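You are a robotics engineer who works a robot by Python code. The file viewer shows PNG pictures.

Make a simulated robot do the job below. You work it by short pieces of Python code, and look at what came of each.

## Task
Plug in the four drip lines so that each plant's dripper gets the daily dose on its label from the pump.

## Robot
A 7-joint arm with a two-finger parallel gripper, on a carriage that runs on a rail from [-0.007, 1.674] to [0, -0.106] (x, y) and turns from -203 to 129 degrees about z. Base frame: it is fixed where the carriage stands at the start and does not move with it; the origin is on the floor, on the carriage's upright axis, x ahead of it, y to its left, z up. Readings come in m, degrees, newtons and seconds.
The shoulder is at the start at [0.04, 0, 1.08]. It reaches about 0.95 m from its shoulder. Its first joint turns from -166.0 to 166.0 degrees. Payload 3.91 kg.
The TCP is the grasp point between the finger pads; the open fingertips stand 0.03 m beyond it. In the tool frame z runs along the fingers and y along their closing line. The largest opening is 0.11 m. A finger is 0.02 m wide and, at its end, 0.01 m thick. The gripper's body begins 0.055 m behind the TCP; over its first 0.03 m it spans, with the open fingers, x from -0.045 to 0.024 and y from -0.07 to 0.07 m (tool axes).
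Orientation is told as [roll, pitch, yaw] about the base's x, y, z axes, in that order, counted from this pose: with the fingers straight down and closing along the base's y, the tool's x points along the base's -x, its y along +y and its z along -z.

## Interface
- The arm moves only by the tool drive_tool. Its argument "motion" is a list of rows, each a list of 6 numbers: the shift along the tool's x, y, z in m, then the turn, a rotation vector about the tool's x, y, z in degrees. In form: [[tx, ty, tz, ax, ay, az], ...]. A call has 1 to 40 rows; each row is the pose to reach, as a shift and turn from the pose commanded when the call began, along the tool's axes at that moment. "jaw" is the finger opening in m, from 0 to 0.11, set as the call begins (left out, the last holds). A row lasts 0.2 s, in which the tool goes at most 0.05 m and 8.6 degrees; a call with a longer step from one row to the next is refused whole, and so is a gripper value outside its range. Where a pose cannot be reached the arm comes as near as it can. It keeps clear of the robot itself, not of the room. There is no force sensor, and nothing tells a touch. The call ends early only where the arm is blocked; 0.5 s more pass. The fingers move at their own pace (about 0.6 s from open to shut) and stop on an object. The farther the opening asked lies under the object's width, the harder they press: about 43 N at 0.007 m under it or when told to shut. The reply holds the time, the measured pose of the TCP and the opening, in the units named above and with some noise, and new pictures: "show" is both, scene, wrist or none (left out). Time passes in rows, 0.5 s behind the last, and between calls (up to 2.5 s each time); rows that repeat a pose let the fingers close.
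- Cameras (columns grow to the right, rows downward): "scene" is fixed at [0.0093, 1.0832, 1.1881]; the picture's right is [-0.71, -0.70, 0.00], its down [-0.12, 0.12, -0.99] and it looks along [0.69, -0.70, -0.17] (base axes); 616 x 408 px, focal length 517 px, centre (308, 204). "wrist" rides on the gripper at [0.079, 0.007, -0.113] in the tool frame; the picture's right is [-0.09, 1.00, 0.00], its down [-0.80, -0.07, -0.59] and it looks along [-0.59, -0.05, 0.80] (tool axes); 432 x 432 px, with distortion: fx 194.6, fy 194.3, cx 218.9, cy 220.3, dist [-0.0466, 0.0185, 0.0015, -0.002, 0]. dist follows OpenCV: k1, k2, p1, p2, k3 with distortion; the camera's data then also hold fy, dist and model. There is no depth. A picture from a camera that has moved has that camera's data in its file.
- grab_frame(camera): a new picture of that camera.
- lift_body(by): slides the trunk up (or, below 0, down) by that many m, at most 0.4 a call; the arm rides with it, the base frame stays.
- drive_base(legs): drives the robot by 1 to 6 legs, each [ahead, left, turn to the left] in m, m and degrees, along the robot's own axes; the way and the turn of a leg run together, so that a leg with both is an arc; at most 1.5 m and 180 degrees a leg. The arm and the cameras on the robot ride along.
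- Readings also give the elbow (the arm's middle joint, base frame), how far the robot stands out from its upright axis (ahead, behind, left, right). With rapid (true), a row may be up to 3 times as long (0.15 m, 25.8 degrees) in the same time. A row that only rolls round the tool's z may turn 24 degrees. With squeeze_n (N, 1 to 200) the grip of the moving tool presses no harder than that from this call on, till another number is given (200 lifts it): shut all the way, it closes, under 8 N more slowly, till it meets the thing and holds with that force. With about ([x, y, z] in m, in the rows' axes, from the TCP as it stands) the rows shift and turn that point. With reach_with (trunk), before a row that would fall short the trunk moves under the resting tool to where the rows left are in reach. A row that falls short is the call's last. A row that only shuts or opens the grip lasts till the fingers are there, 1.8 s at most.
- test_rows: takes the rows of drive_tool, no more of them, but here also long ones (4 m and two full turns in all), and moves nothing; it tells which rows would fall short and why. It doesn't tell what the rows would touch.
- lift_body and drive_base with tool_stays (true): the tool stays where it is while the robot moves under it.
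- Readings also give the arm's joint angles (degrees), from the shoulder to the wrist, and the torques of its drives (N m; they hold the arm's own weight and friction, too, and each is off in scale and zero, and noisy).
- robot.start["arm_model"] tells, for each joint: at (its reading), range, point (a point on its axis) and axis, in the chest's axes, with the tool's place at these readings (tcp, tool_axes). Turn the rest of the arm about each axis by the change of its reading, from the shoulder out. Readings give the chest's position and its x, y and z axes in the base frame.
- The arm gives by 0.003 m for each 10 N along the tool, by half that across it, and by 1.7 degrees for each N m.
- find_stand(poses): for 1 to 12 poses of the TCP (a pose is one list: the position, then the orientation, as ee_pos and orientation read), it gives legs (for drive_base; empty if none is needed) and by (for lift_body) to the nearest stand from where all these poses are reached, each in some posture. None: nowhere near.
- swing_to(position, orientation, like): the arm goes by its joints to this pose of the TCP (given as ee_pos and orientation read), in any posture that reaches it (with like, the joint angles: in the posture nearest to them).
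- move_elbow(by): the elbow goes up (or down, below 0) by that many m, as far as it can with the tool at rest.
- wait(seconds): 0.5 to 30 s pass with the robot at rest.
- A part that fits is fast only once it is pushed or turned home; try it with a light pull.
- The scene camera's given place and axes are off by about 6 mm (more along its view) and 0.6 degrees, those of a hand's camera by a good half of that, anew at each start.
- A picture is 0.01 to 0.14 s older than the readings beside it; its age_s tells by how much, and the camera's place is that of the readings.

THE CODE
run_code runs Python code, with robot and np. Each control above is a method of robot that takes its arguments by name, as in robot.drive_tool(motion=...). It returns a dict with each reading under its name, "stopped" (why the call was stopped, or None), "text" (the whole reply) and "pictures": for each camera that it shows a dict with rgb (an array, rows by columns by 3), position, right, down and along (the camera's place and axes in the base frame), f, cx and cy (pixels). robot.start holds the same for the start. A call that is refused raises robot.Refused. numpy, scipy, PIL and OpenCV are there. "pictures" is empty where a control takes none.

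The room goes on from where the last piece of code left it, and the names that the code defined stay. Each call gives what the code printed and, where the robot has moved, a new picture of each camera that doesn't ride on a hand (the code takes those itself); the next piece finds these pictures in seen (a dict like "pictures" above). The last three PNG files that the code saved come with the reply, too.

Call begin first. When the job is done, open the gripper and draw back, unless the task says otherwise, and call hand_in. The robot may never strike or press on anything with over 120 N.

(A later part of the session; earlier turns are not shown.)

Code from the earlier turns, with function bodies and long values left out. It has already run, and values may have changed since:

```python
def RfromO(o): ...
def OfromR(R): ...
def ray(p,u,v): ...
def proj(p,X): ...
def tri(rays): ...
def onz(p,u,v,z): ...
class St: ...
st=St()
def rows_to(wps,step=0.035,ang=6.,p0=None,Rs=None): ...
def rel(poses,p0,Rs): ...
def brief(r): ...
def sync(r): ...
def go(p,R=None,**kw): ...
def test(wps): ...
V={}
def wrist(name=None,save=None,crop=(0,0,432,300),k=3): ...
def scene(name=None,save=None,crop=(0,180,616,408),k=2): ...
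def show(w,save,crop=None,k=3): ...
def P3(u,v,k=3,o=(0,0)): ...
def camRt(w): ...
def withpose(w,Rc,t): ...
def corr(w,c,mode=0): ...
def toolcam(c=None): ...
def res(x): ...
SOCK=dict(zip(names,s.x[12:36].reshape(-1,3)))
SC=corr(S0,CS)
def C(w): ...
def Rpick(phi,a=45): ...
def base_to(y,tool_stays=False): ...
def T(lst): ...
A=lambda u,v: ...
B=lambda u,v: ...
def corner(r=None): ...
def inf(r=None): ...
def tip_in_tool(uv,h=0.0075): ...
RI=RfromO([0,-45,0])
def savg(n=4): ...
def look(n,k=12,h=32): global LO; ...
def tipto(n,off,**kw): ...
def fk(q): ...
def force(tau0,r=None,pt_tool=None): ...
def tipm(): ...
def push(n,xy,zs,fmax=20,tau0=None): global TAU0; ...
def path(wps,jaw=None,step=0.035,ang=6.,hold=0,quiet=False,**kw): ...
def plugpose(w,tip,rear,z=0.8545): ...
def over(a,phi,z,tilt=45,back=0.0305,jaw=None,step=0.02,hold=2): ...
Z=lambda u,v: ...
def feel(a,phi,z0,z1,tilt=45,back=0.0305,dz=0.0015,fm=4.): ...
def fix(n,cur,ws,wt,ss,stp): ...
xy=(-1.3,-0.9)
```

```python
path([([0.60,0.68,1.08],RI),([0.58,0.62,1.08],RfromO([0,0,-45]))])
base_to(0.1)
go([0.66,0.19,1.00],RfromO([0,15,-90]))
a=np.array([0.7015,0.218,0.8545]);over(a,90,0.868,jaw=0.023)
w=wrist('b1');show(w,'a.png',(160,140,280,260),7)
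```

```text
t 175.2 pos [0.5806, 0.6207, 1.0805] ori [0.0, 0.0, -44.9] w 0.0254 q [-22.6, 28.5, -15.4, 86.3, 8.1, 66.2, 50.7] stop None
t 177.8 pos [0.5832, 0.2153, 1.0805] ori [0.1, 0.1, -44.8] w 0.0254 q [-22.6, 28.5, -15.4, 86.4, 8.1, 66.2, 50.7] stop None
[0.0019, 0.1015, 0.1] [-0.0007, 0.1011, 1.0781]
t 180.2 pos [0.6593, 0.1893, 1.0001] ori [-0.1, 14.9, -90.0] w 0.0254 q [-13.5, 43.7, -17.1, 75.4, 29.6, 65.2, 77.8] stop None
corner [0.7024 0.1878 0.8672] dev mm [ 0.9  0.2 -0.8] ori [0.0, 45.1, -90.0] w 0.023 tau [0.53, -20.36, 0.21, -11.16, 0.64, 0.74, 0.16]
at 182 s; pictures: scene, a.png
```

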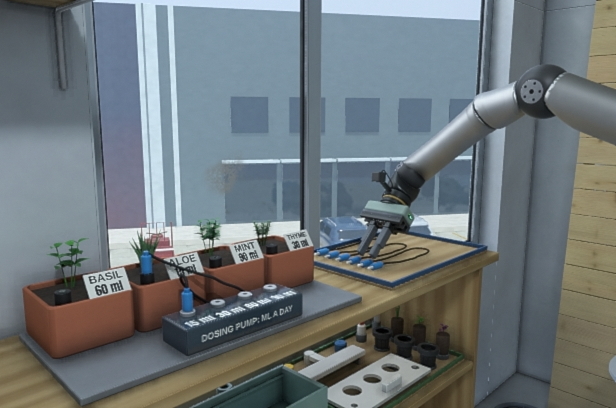

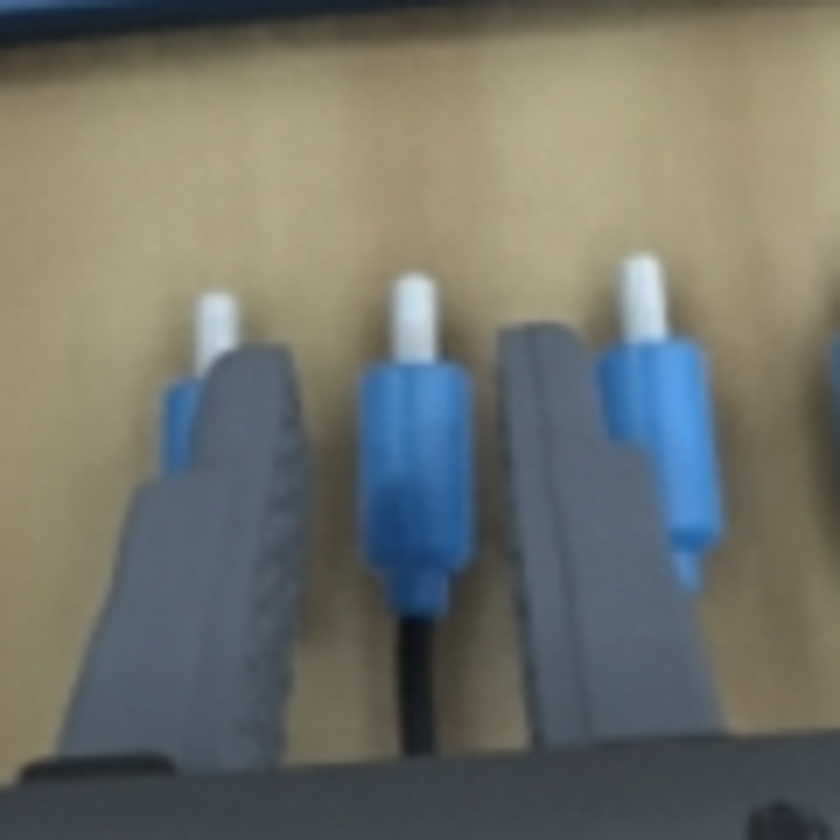

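```python
plugpose(V['b1'],Z(217,293),Z(217,560));plugpose(V['b1'],Z(640,255),Z(680,585))
a,phi=plugpose(V['b1'],Z(415,274),Z(418,610))
a=a+[-0.0005,0,0]
over(a,90,0.866,jaw=0.020,step=0.005)
z,f=feel(a,90,0.862,0.8475,dz=0.003)
w=wrist('b2');show(w,'a.png',(160,140,280,260),7)
```

```text
tip [0.6753 0.2184 0.8545] len 0.03804584805689496 phi 87.41905861603047
tip [0.7345 0.2185 0.8545] len 0.04637553997653111 phi 91.04148516124715
tip [0.7032 0.2186 0.8545] len 0.047191250925121275 phi 86.53353317558037
corner [0.7021 0.1875 0.8645] dev mm [-0.6 -0.6 -1.5] ori [0.0, 45.1, -90.0] w 0.0204 tau [0.84, -21.19, 0.67, -10.5, 0.77, 0.55, 0.09]
0.859 [0.7017 0.1879 0.8583] [ 0.1 -0.2 -0.2]
0.856 [0.703  0.1878 0.8547] [ 0.5 -0.3  0.6]
0.853 [0.7019 0.1884 0.8523] [ 0.  -0.2  0.2]
0.85 [0.7027 0.1895 0.8504] [ 0.1 -0.2  0.2]
0.847 [0.7031 0.1884 0.8478] [ 0.3 -0.1  0. ]
at 186 s; pictures: scene, a.png
```

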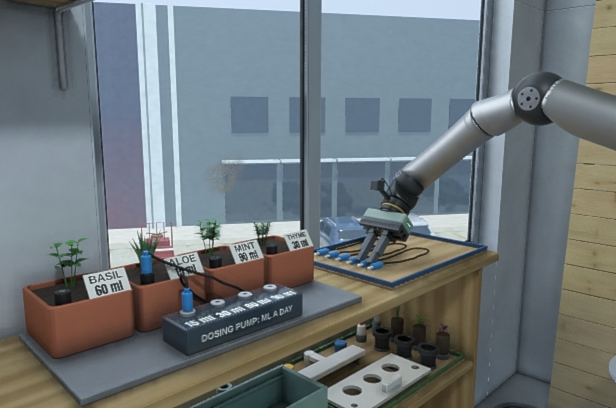

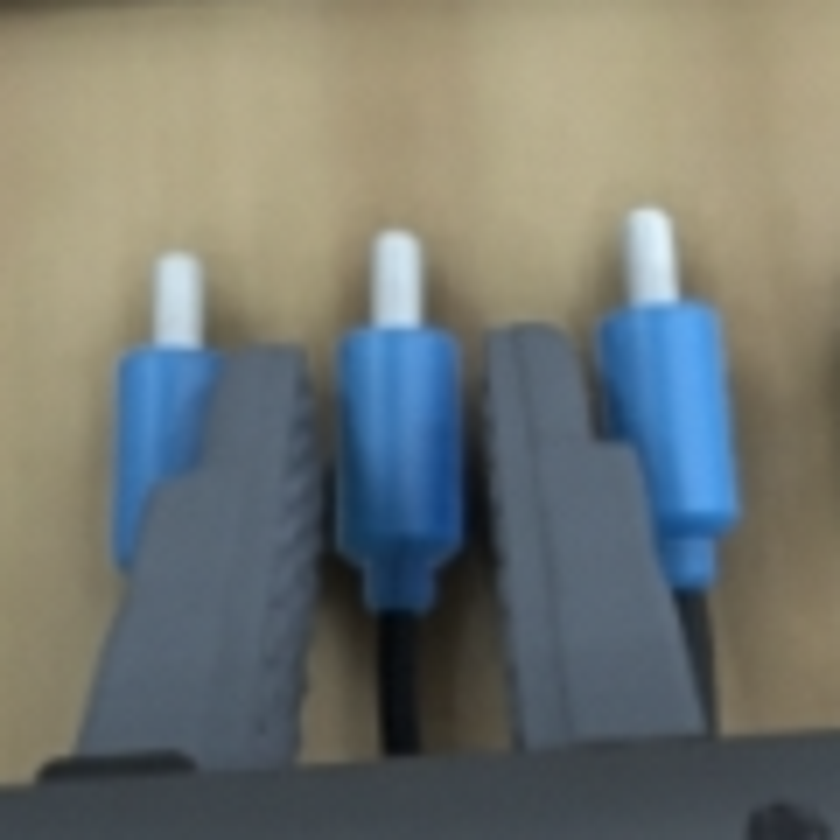

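```python
go(st.p,st.R,jaw=0.0,hold=4,quiet=True);inf()
go(st.p+[0,0,0.06],st.R,step=0.015,quiet=True);inf()
w=wrist('g2');show(w,'a.png',(160,140,280,260),7)
path([([0.68,0.17,1.03],st.R),([0.63,0.19,1.10],RfromO([0,0,-80])),([0.585,0.21,1.15],RI)],step=0.02,ang=5)
scene('s','b.png',(250,20,520,330),3)
```

```text
corner [0.703  0.1884 0.8479] dev mm [0.3 0.4 0.9] ori [0.1, 45.0, -89.9] w 0.0136 tau [0.79, -20.88, 0.75, -10.75, 0.73, 0.64, 0.11]
corner [0.7022 0.1887 0.9076] dev mm [-0.5  0.7  0.6] ori [0.1, 45.0, -89.9] w 0.0136 tau [0.97, -20.03, 0.85, -11.26, 0.9, 0.7, 0.04]
t 195.5 pos [0.5856, 0.2108, 1.149] ori [-0.1, -45.2, 0.4] w 0.0135 q [-29.4, 8.0, -15.4, 113.9, -30.7, 16.6, 41.0] stop None
at 196 s; pictures: scene, a.png, b.png
```

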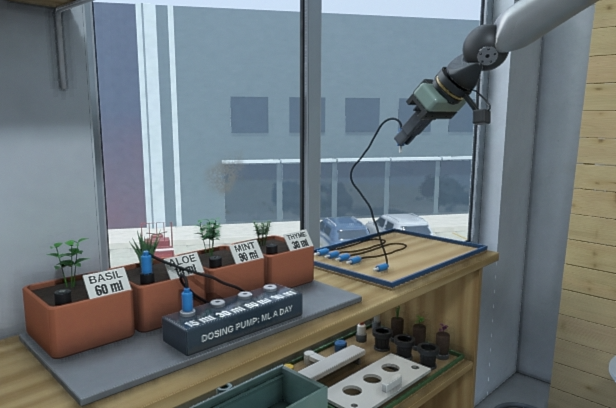

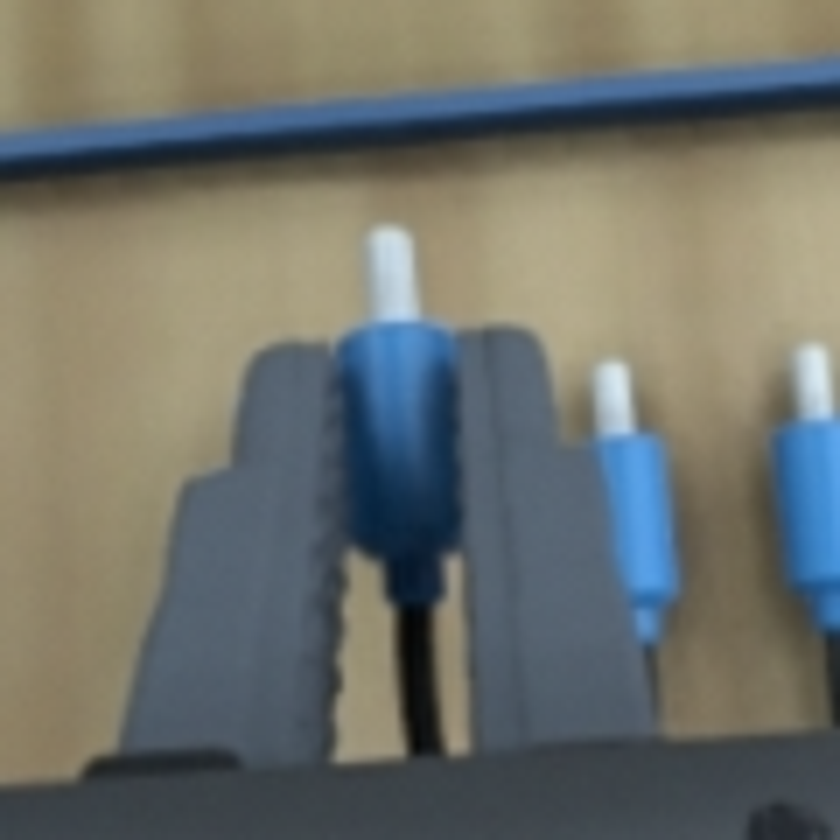

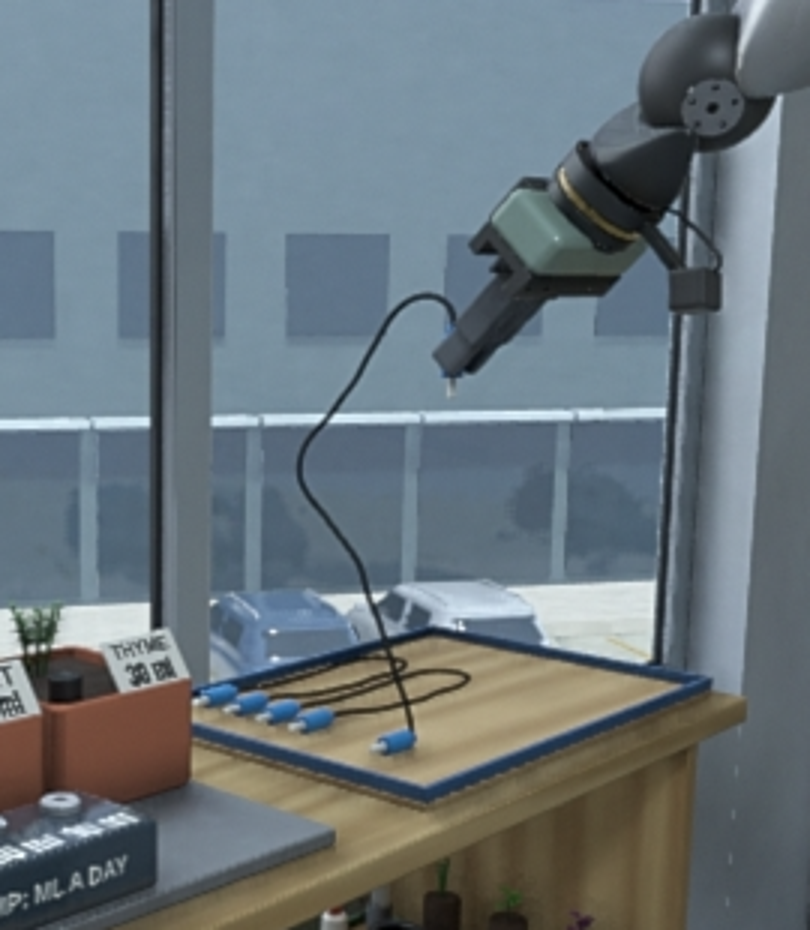

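```python
TIP=tip_in_tool(Z(390,228));print(TIP)
path([([0.57,0.20,1.23],RI),([0.57,0.20,1.29],RI)],step=0.012,hold=5)
scene('s','a.png',(250,20,520,330),3)
path([([0.57,0.215,1.255],RI),([0.575,0.296,1.205],RI),([0.595,0.396,1.125],RI)],step=0.012)
tgt=SOCK['60']+[0,0,0.04]-RI@TIP
path([([0.61,0.50,1.05],RI),(tgt,RI)],step=0.012)
scene('s','b.png',(130,180,450,380),4);wrist('w','c.png')
```

```text
[ 0.0172 -0.0001  0.0466]
t 199.6 pos [0.5695, 0.2007, 1.2874] ori [0.0, -45.2, 0.3] w 0.0135 q [-26.4, -0.3, -12.0, 100.5, -17.1, 36.9, 24.0] stop None
t 204.7 pos [0.5946, 0.3956, 1.1232] ori [-0.1, -45.2, 0.1] w 0.0135 q [-46.4, 22.1, -13.6, 98.9, -44.3, 28.1, 69.4] stop None
t 209.4 pos [0.6203, 0.5825, 0.9785] ori [-0.1, -45.2, 0.1] w 0.0135 q [-55.0, 52.9, -13.0, 69.7, -42.8, 34.3, 80.9] stop None
at 210 s; pictures: scene, a.png, b.png, c.png
```

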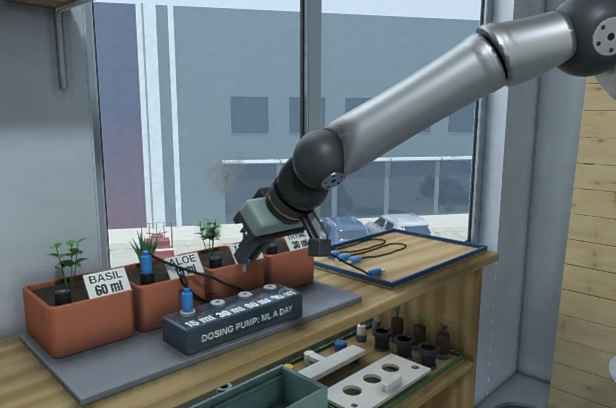

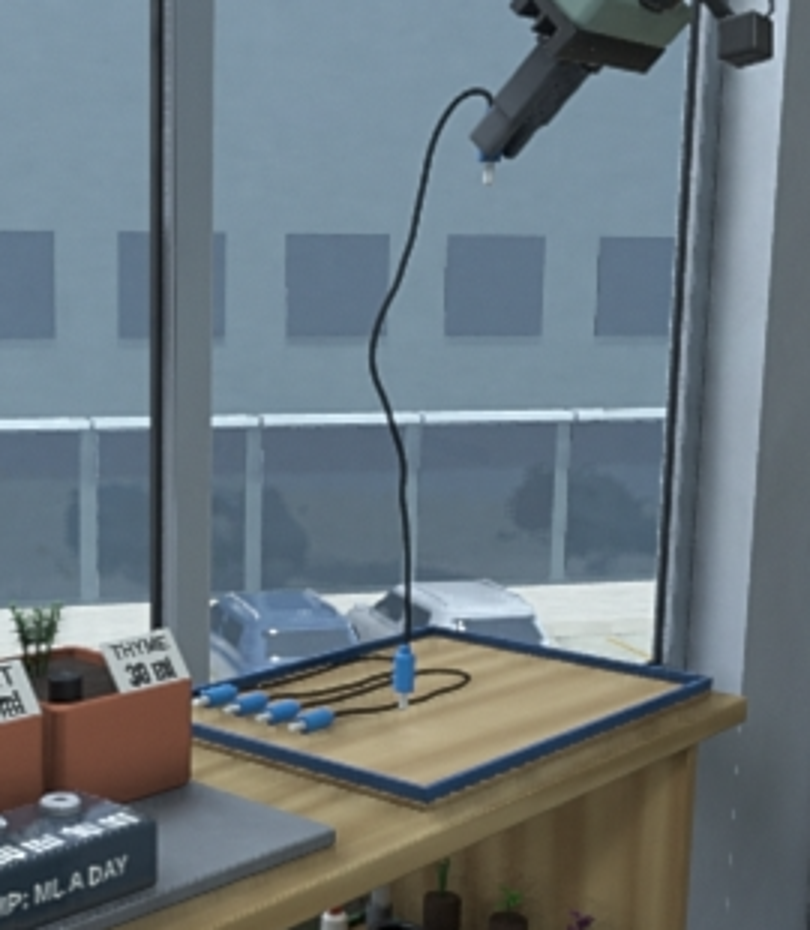

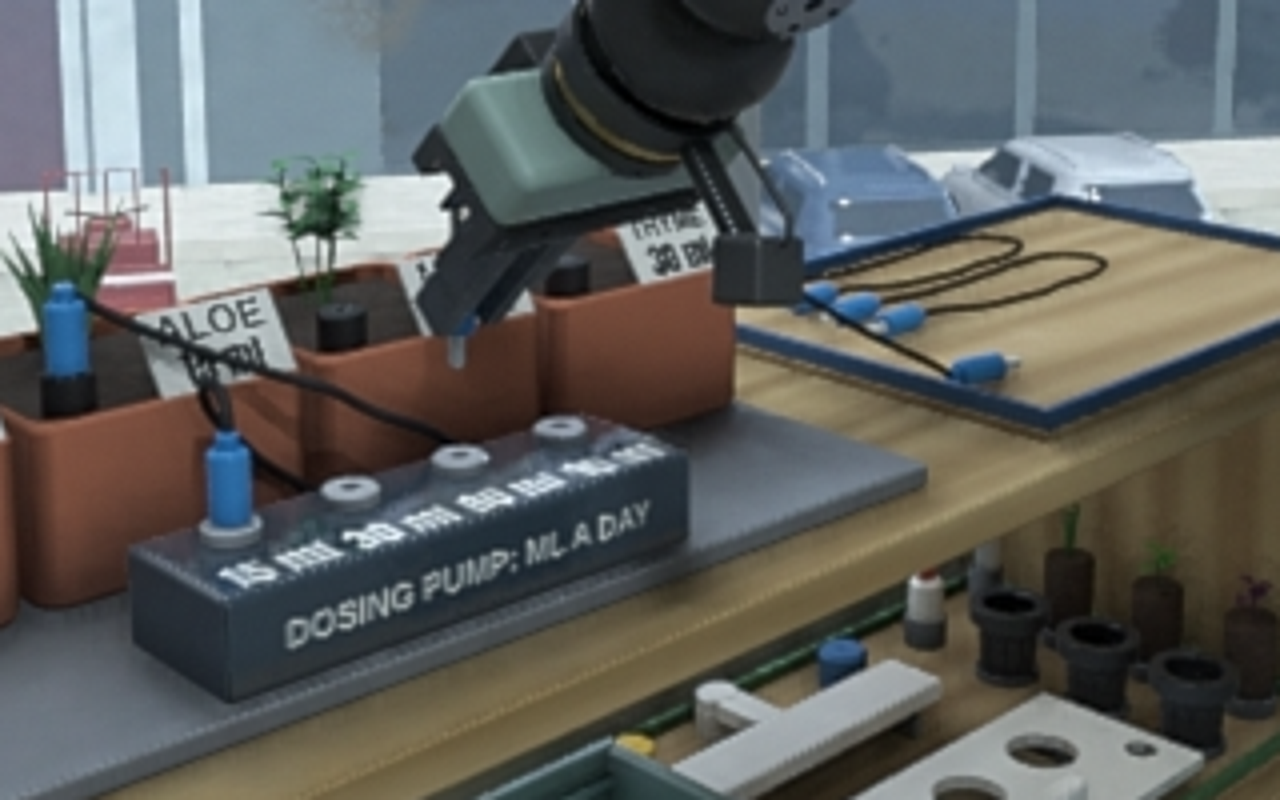

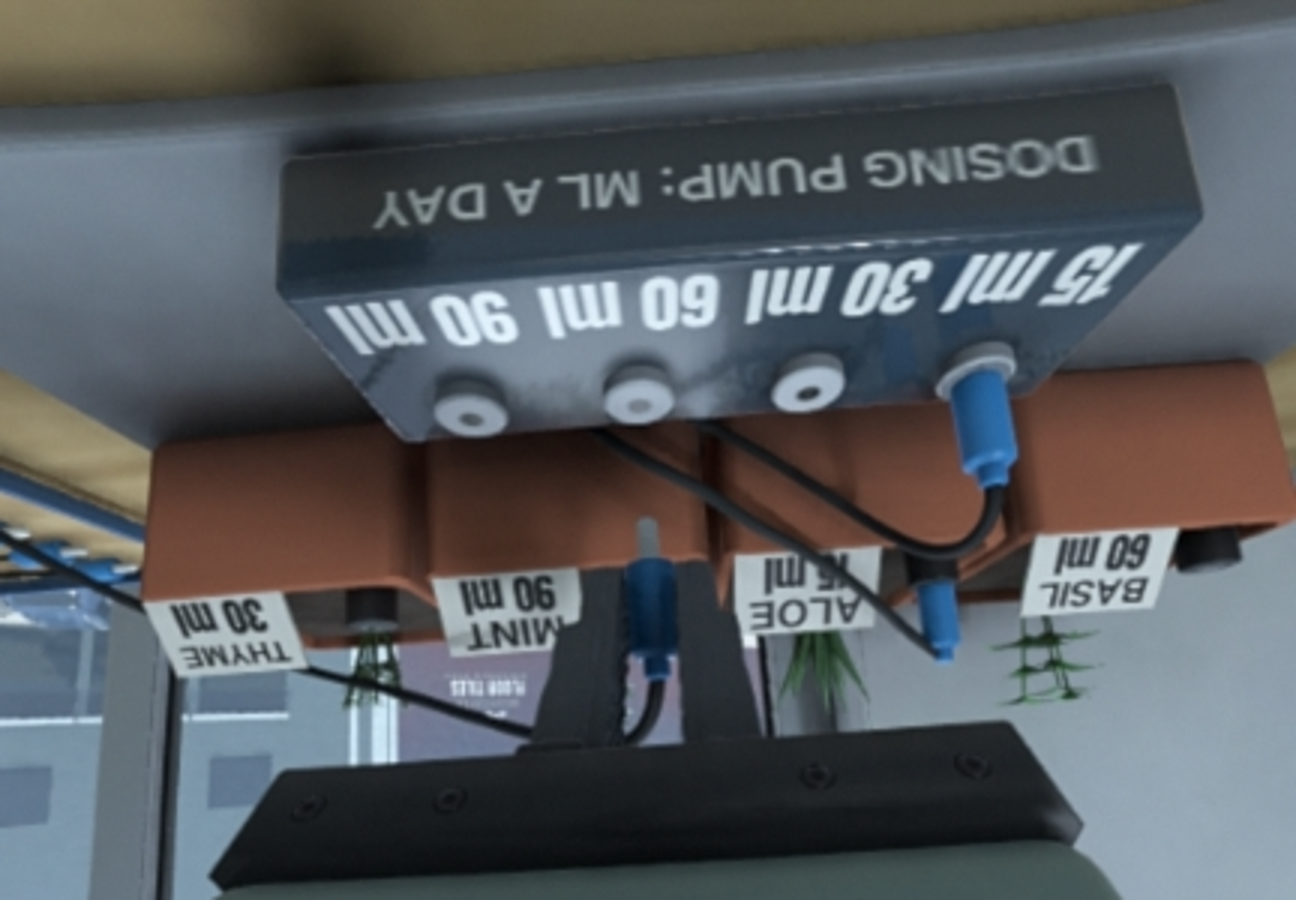

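```python
path([([0.61,0.54,1.08],RI),([0.53,0.54,1.08],RI),([0.53,0.56,0.985],RI)],step=0.015)
scene('s','a.png',(130,180,450,380),4)
tipto('60',[0,0,25],step=0.012);tipto('60',[-1,0,5],step=0.008,hold=2)
wrist('w','b.png');look('60')
```

```text
t 214.4 pos [0.5304, 0.5599, 0.9836] ori [-0.1, -45.2, 0.2] w 0.0135 q [-65.4, 42.9, -18.0, 90.1, -51.6, 30.3, 96.3] stop None
tip [0.6403 0.5828 0.9007] tip-sock mm [-0.6  0.5  5. ] cmd [-1.  0.  5.]
pred wrist: sock [306. 202.] tip [298. 246.]  scene: sock [936. 609.] tip [934. 564.]
at 220 s; pictures: scene, a.png, b.png, look.png
```

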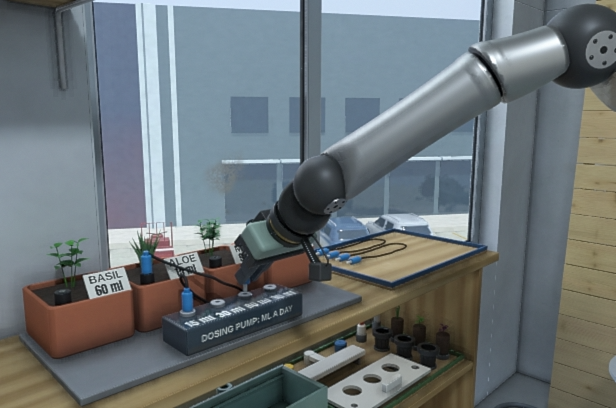

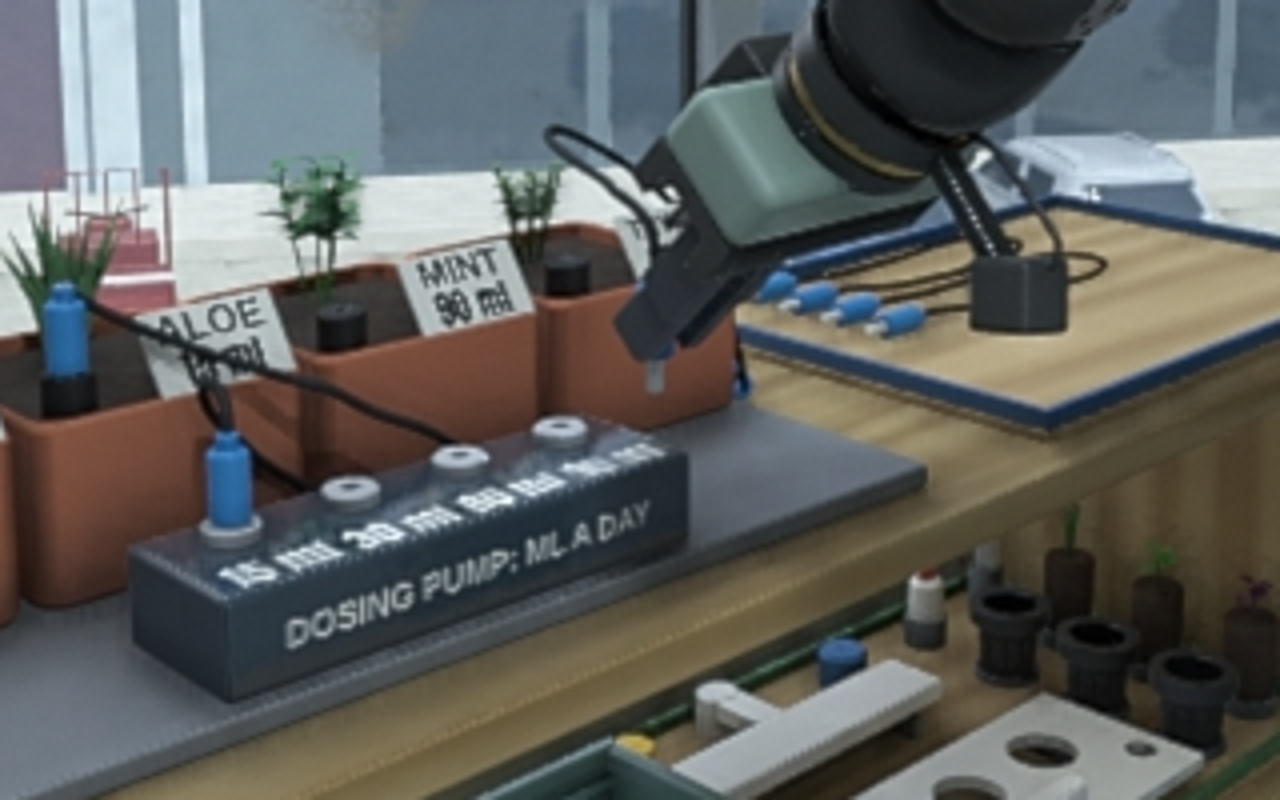

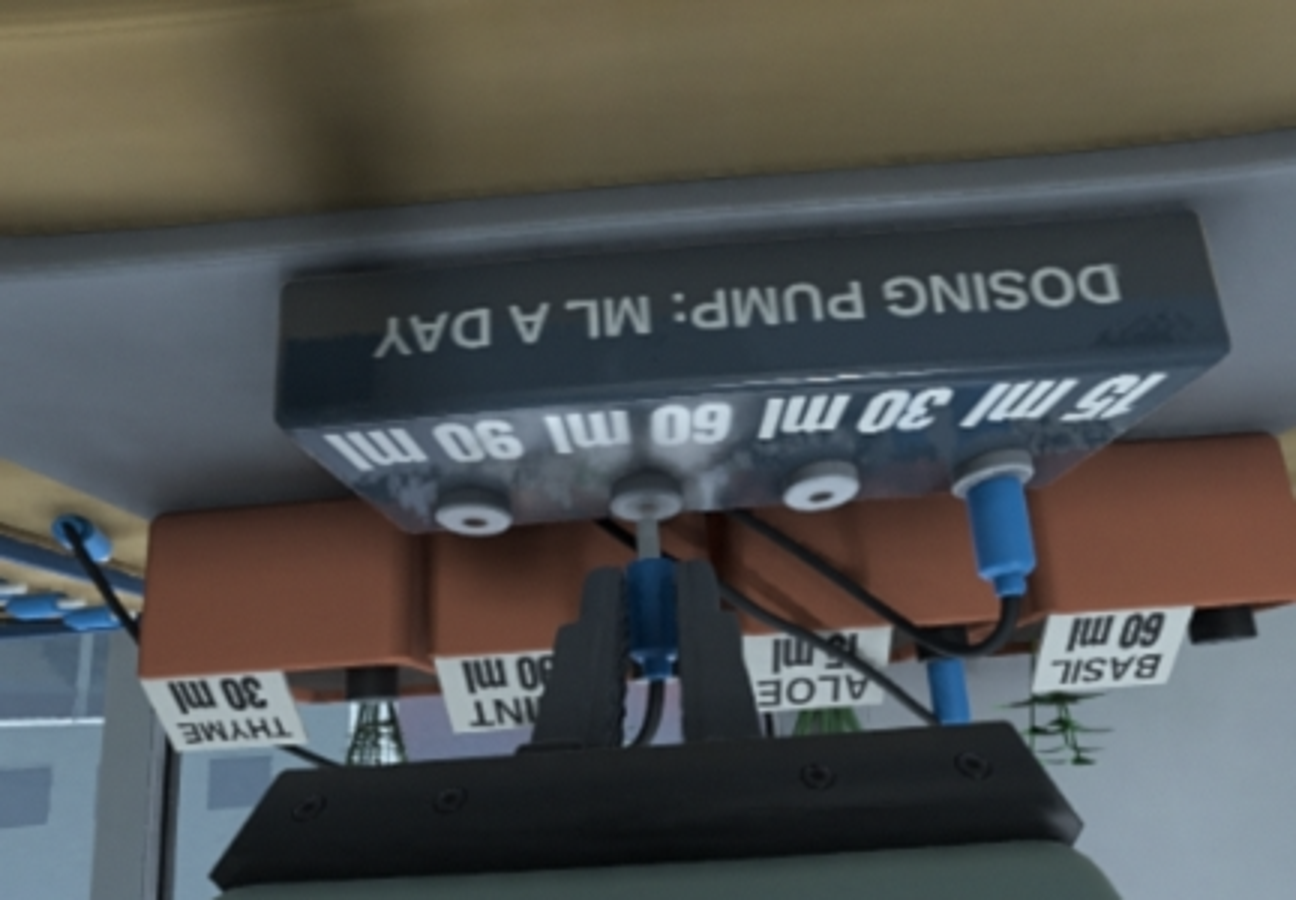

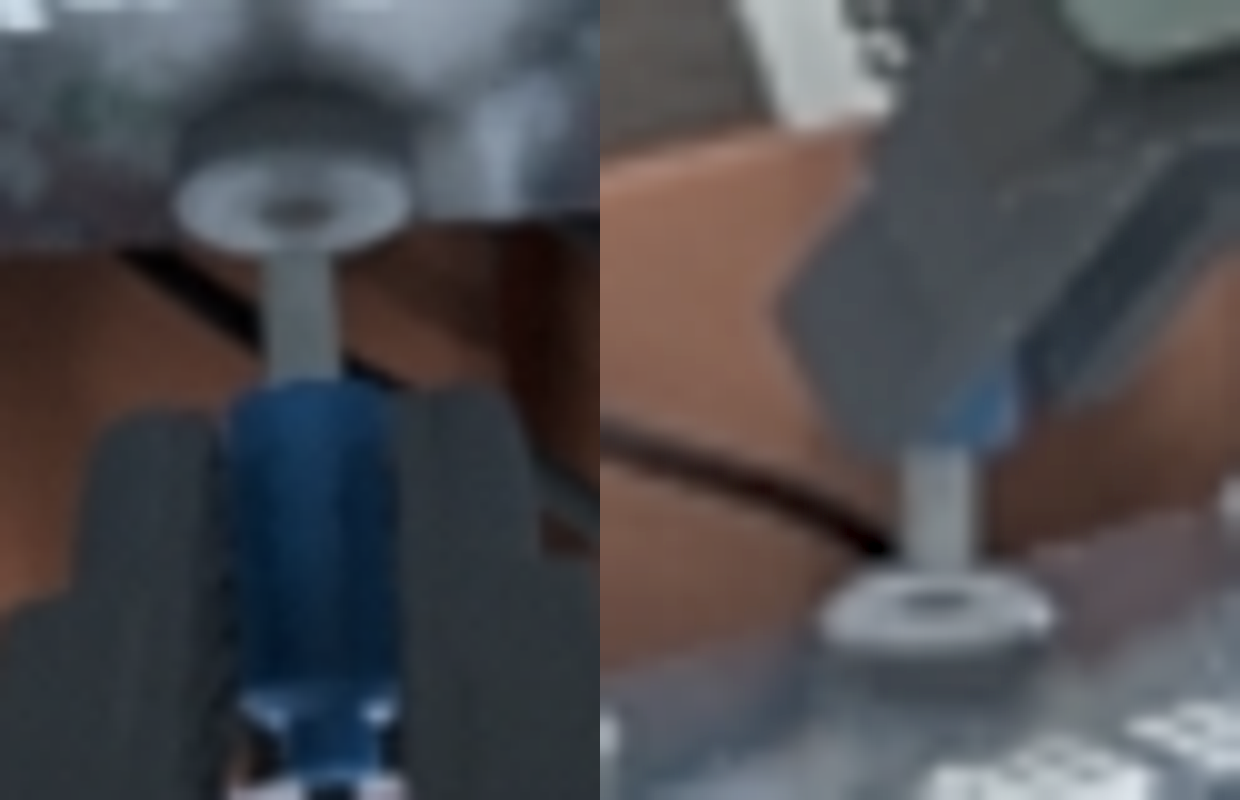

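```python
tipto('60',[0,0,40],step=0.012)
path([([0.62,0.48,1.10],RI),([0.63,0.36,1.20],RI)],step=0.015)
scene('s','a.png',(200,20,520,340),3)
path([([0.62,0.33,1.31],RI)],step=0.012,hold=3)
scene('s','b.png',(200,20,520,340),3)
```

```text
t 226.0 pos [0.6298, 0.3594, 1.1998] ori [0.0, -45.2, 0.2] w 0.0135 q [-34.5, 19.6, -5.8, 89.5, -33.7, 35.0, 51.4] stop None
t 229.6 pos [0.619, 0.3303, 1.3091] ori [-0.1, -45.2, 0.2] w 0.0135 q [-29.9, 14.2, -2.7, 79.4, -25.2, 47.7, 38.0] stop None
at 230 s; pictures: scene, a.png, b.png
```

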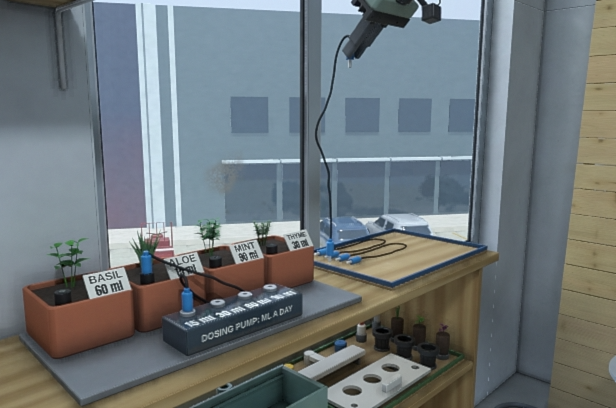

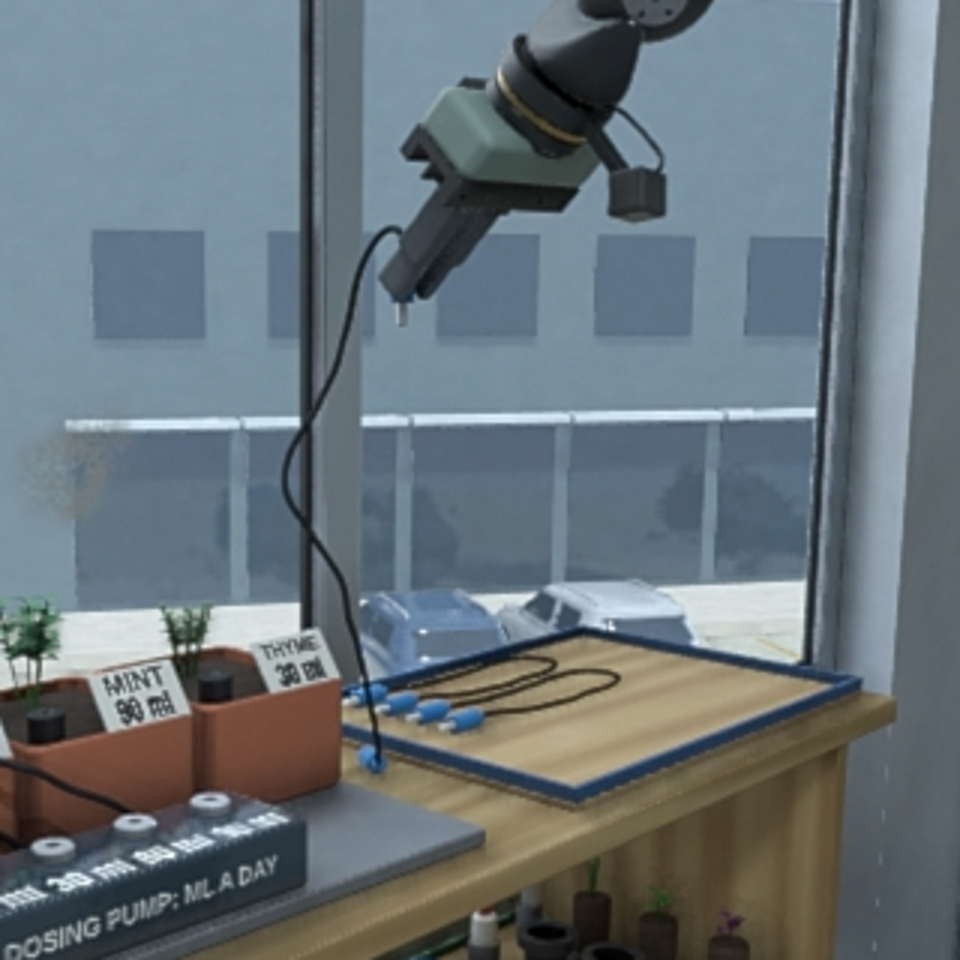

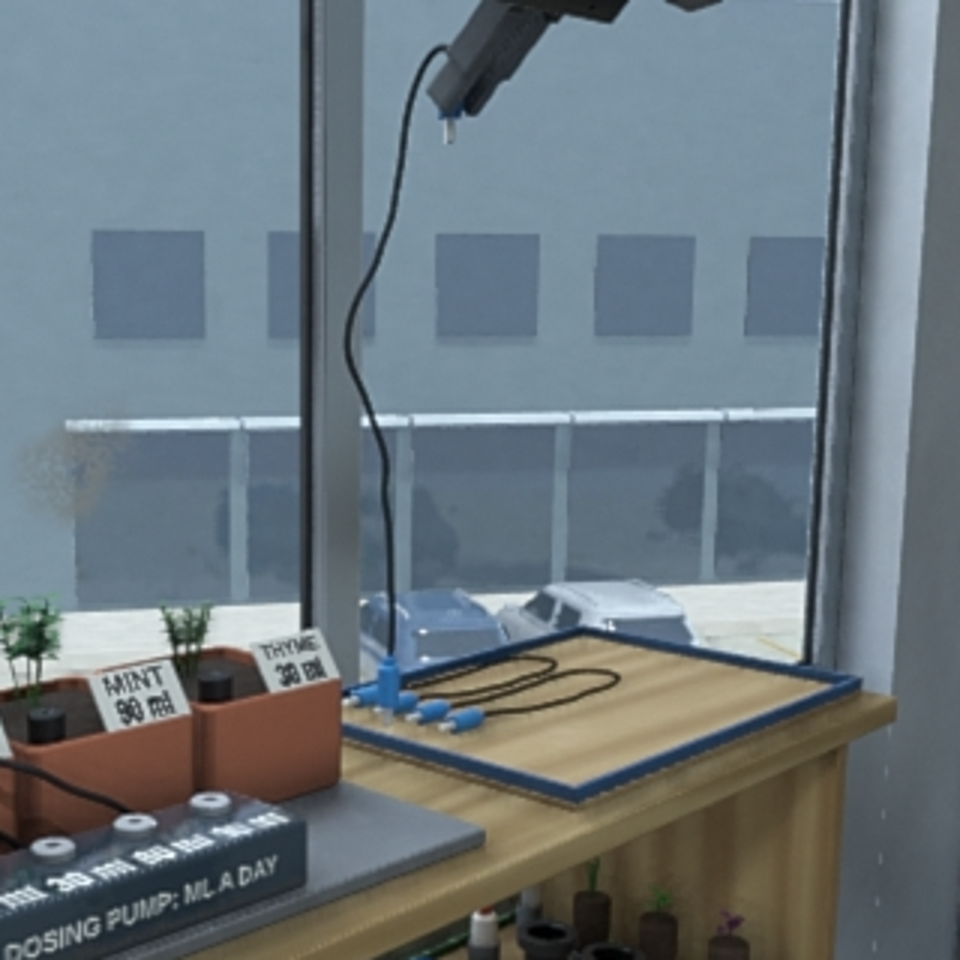

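```python
path([([0.565,0.19,1.30],RI)],step=0.01,hold=5)
path([([0.565,0.20,1.255],RI),([0.54,0.29,1.20],RI),([0.50,0.38,1.11],RI)],step=0.012)
scene('s','a.png',(200,80,520,340),3)
path([([0.49,0.47,1.00],RI),([0.51,0.54,0.965],RI)],step=0.012)
scene('s','b.png',(200,130,520,380),4);wrist('w','c.png')
```

```text
t 235.0 pos [0.5624, 0.1917, 1.3002] ori [-0.1, -45.2, 0.2] w 0.0135 q [-20.4, -1.6, -7.0, 100.0, -15.5, 38.3, 21.7] stop None
t 240.9 pos [0.4995, 0.3808, 1.1088] ori [0.0, -45.2, 0.1] w 0.0135 q [-39.1, 11.5, 2.7, 116.4, -64.3, 32.0, 92.2] stop None
t 246.0 pos [0.5102, 0.5407, 0.9645] ori [-0.1, -45.2, 0.2] w 0.0135 q [-51.0, 40.1, 3.5, 96.9, -75.1, 38.1, 113.7] stop None
at 246 s; pictures: scene, a.png, b.png, c.png
```

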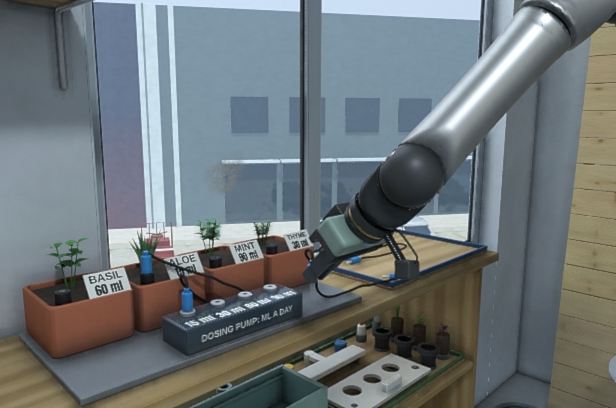

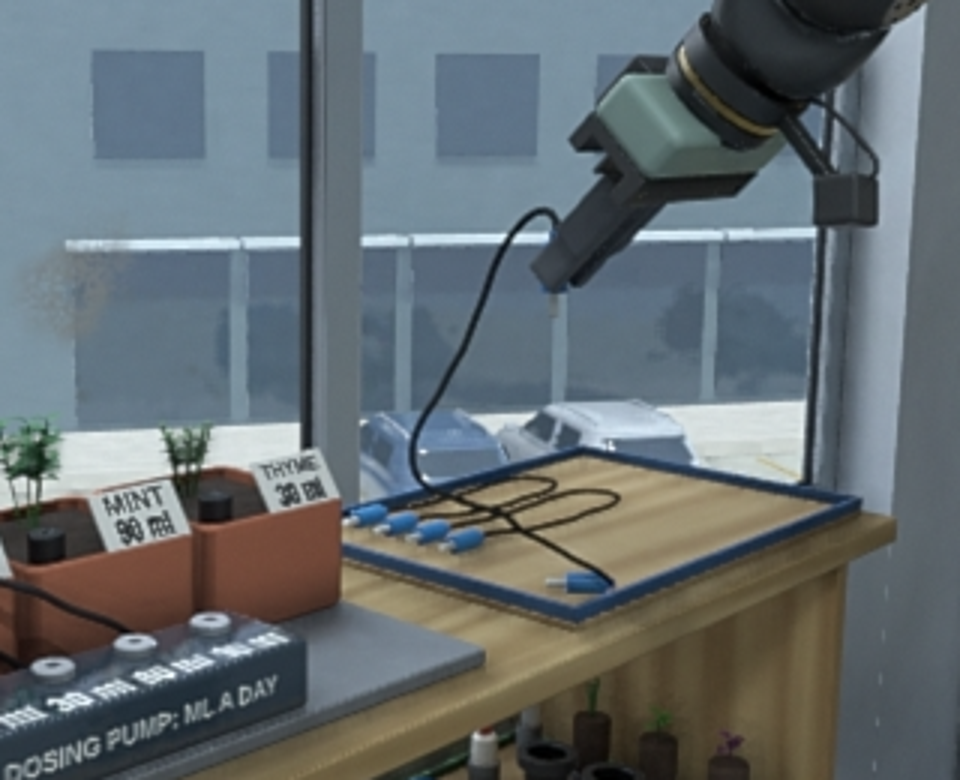

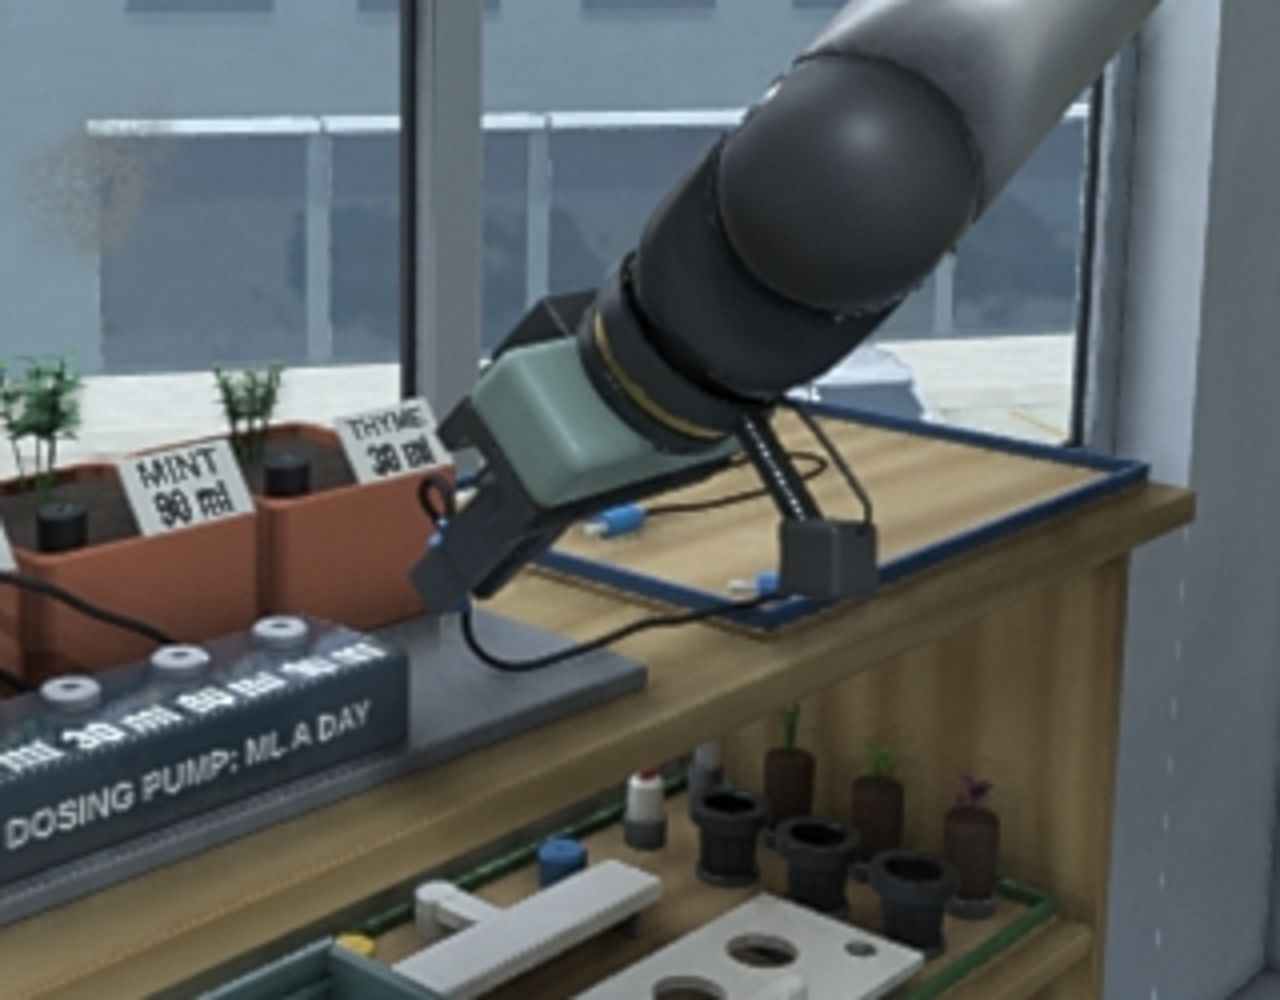

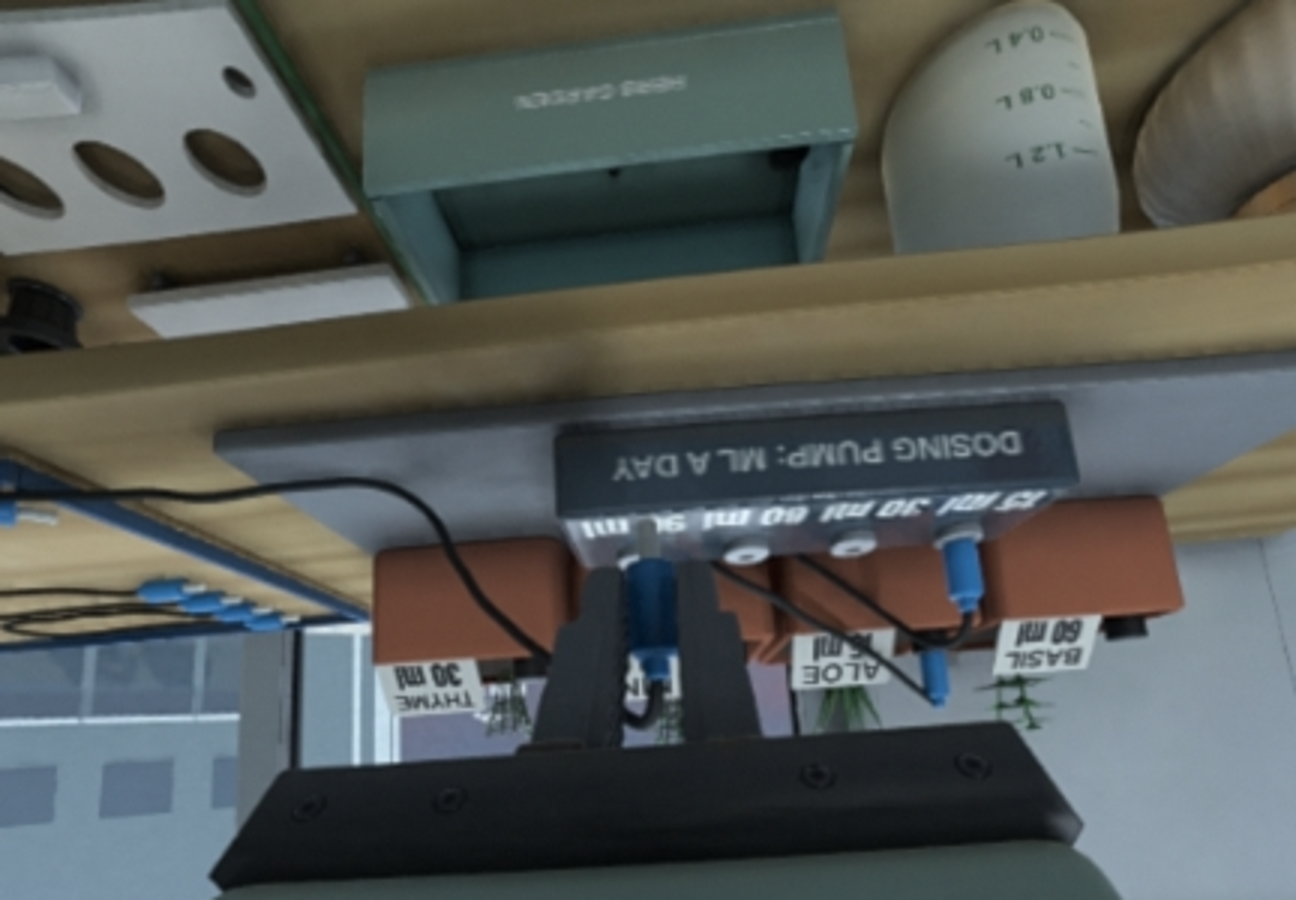

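```python
tipto('60',[-15,0,22],step=0.012);tipto('60',[-1,0,5],step=0.008,hold=2)
scene('s','a.png',(130,180,450,380),4);wrist('w','b.png');look('60')
```

```text
tip [0.6402 0.5801 0.9009] tip-sock mm [-0.7 -2.2  5.2] cmd [-1.  0.  5.]
pred wrist: sock [318. 184.] tip [298. 246.]  scene: sock [936. 609.] tip [956. 556.]
at 250 s; pictures: scene, a.png, b.png, look.png
```

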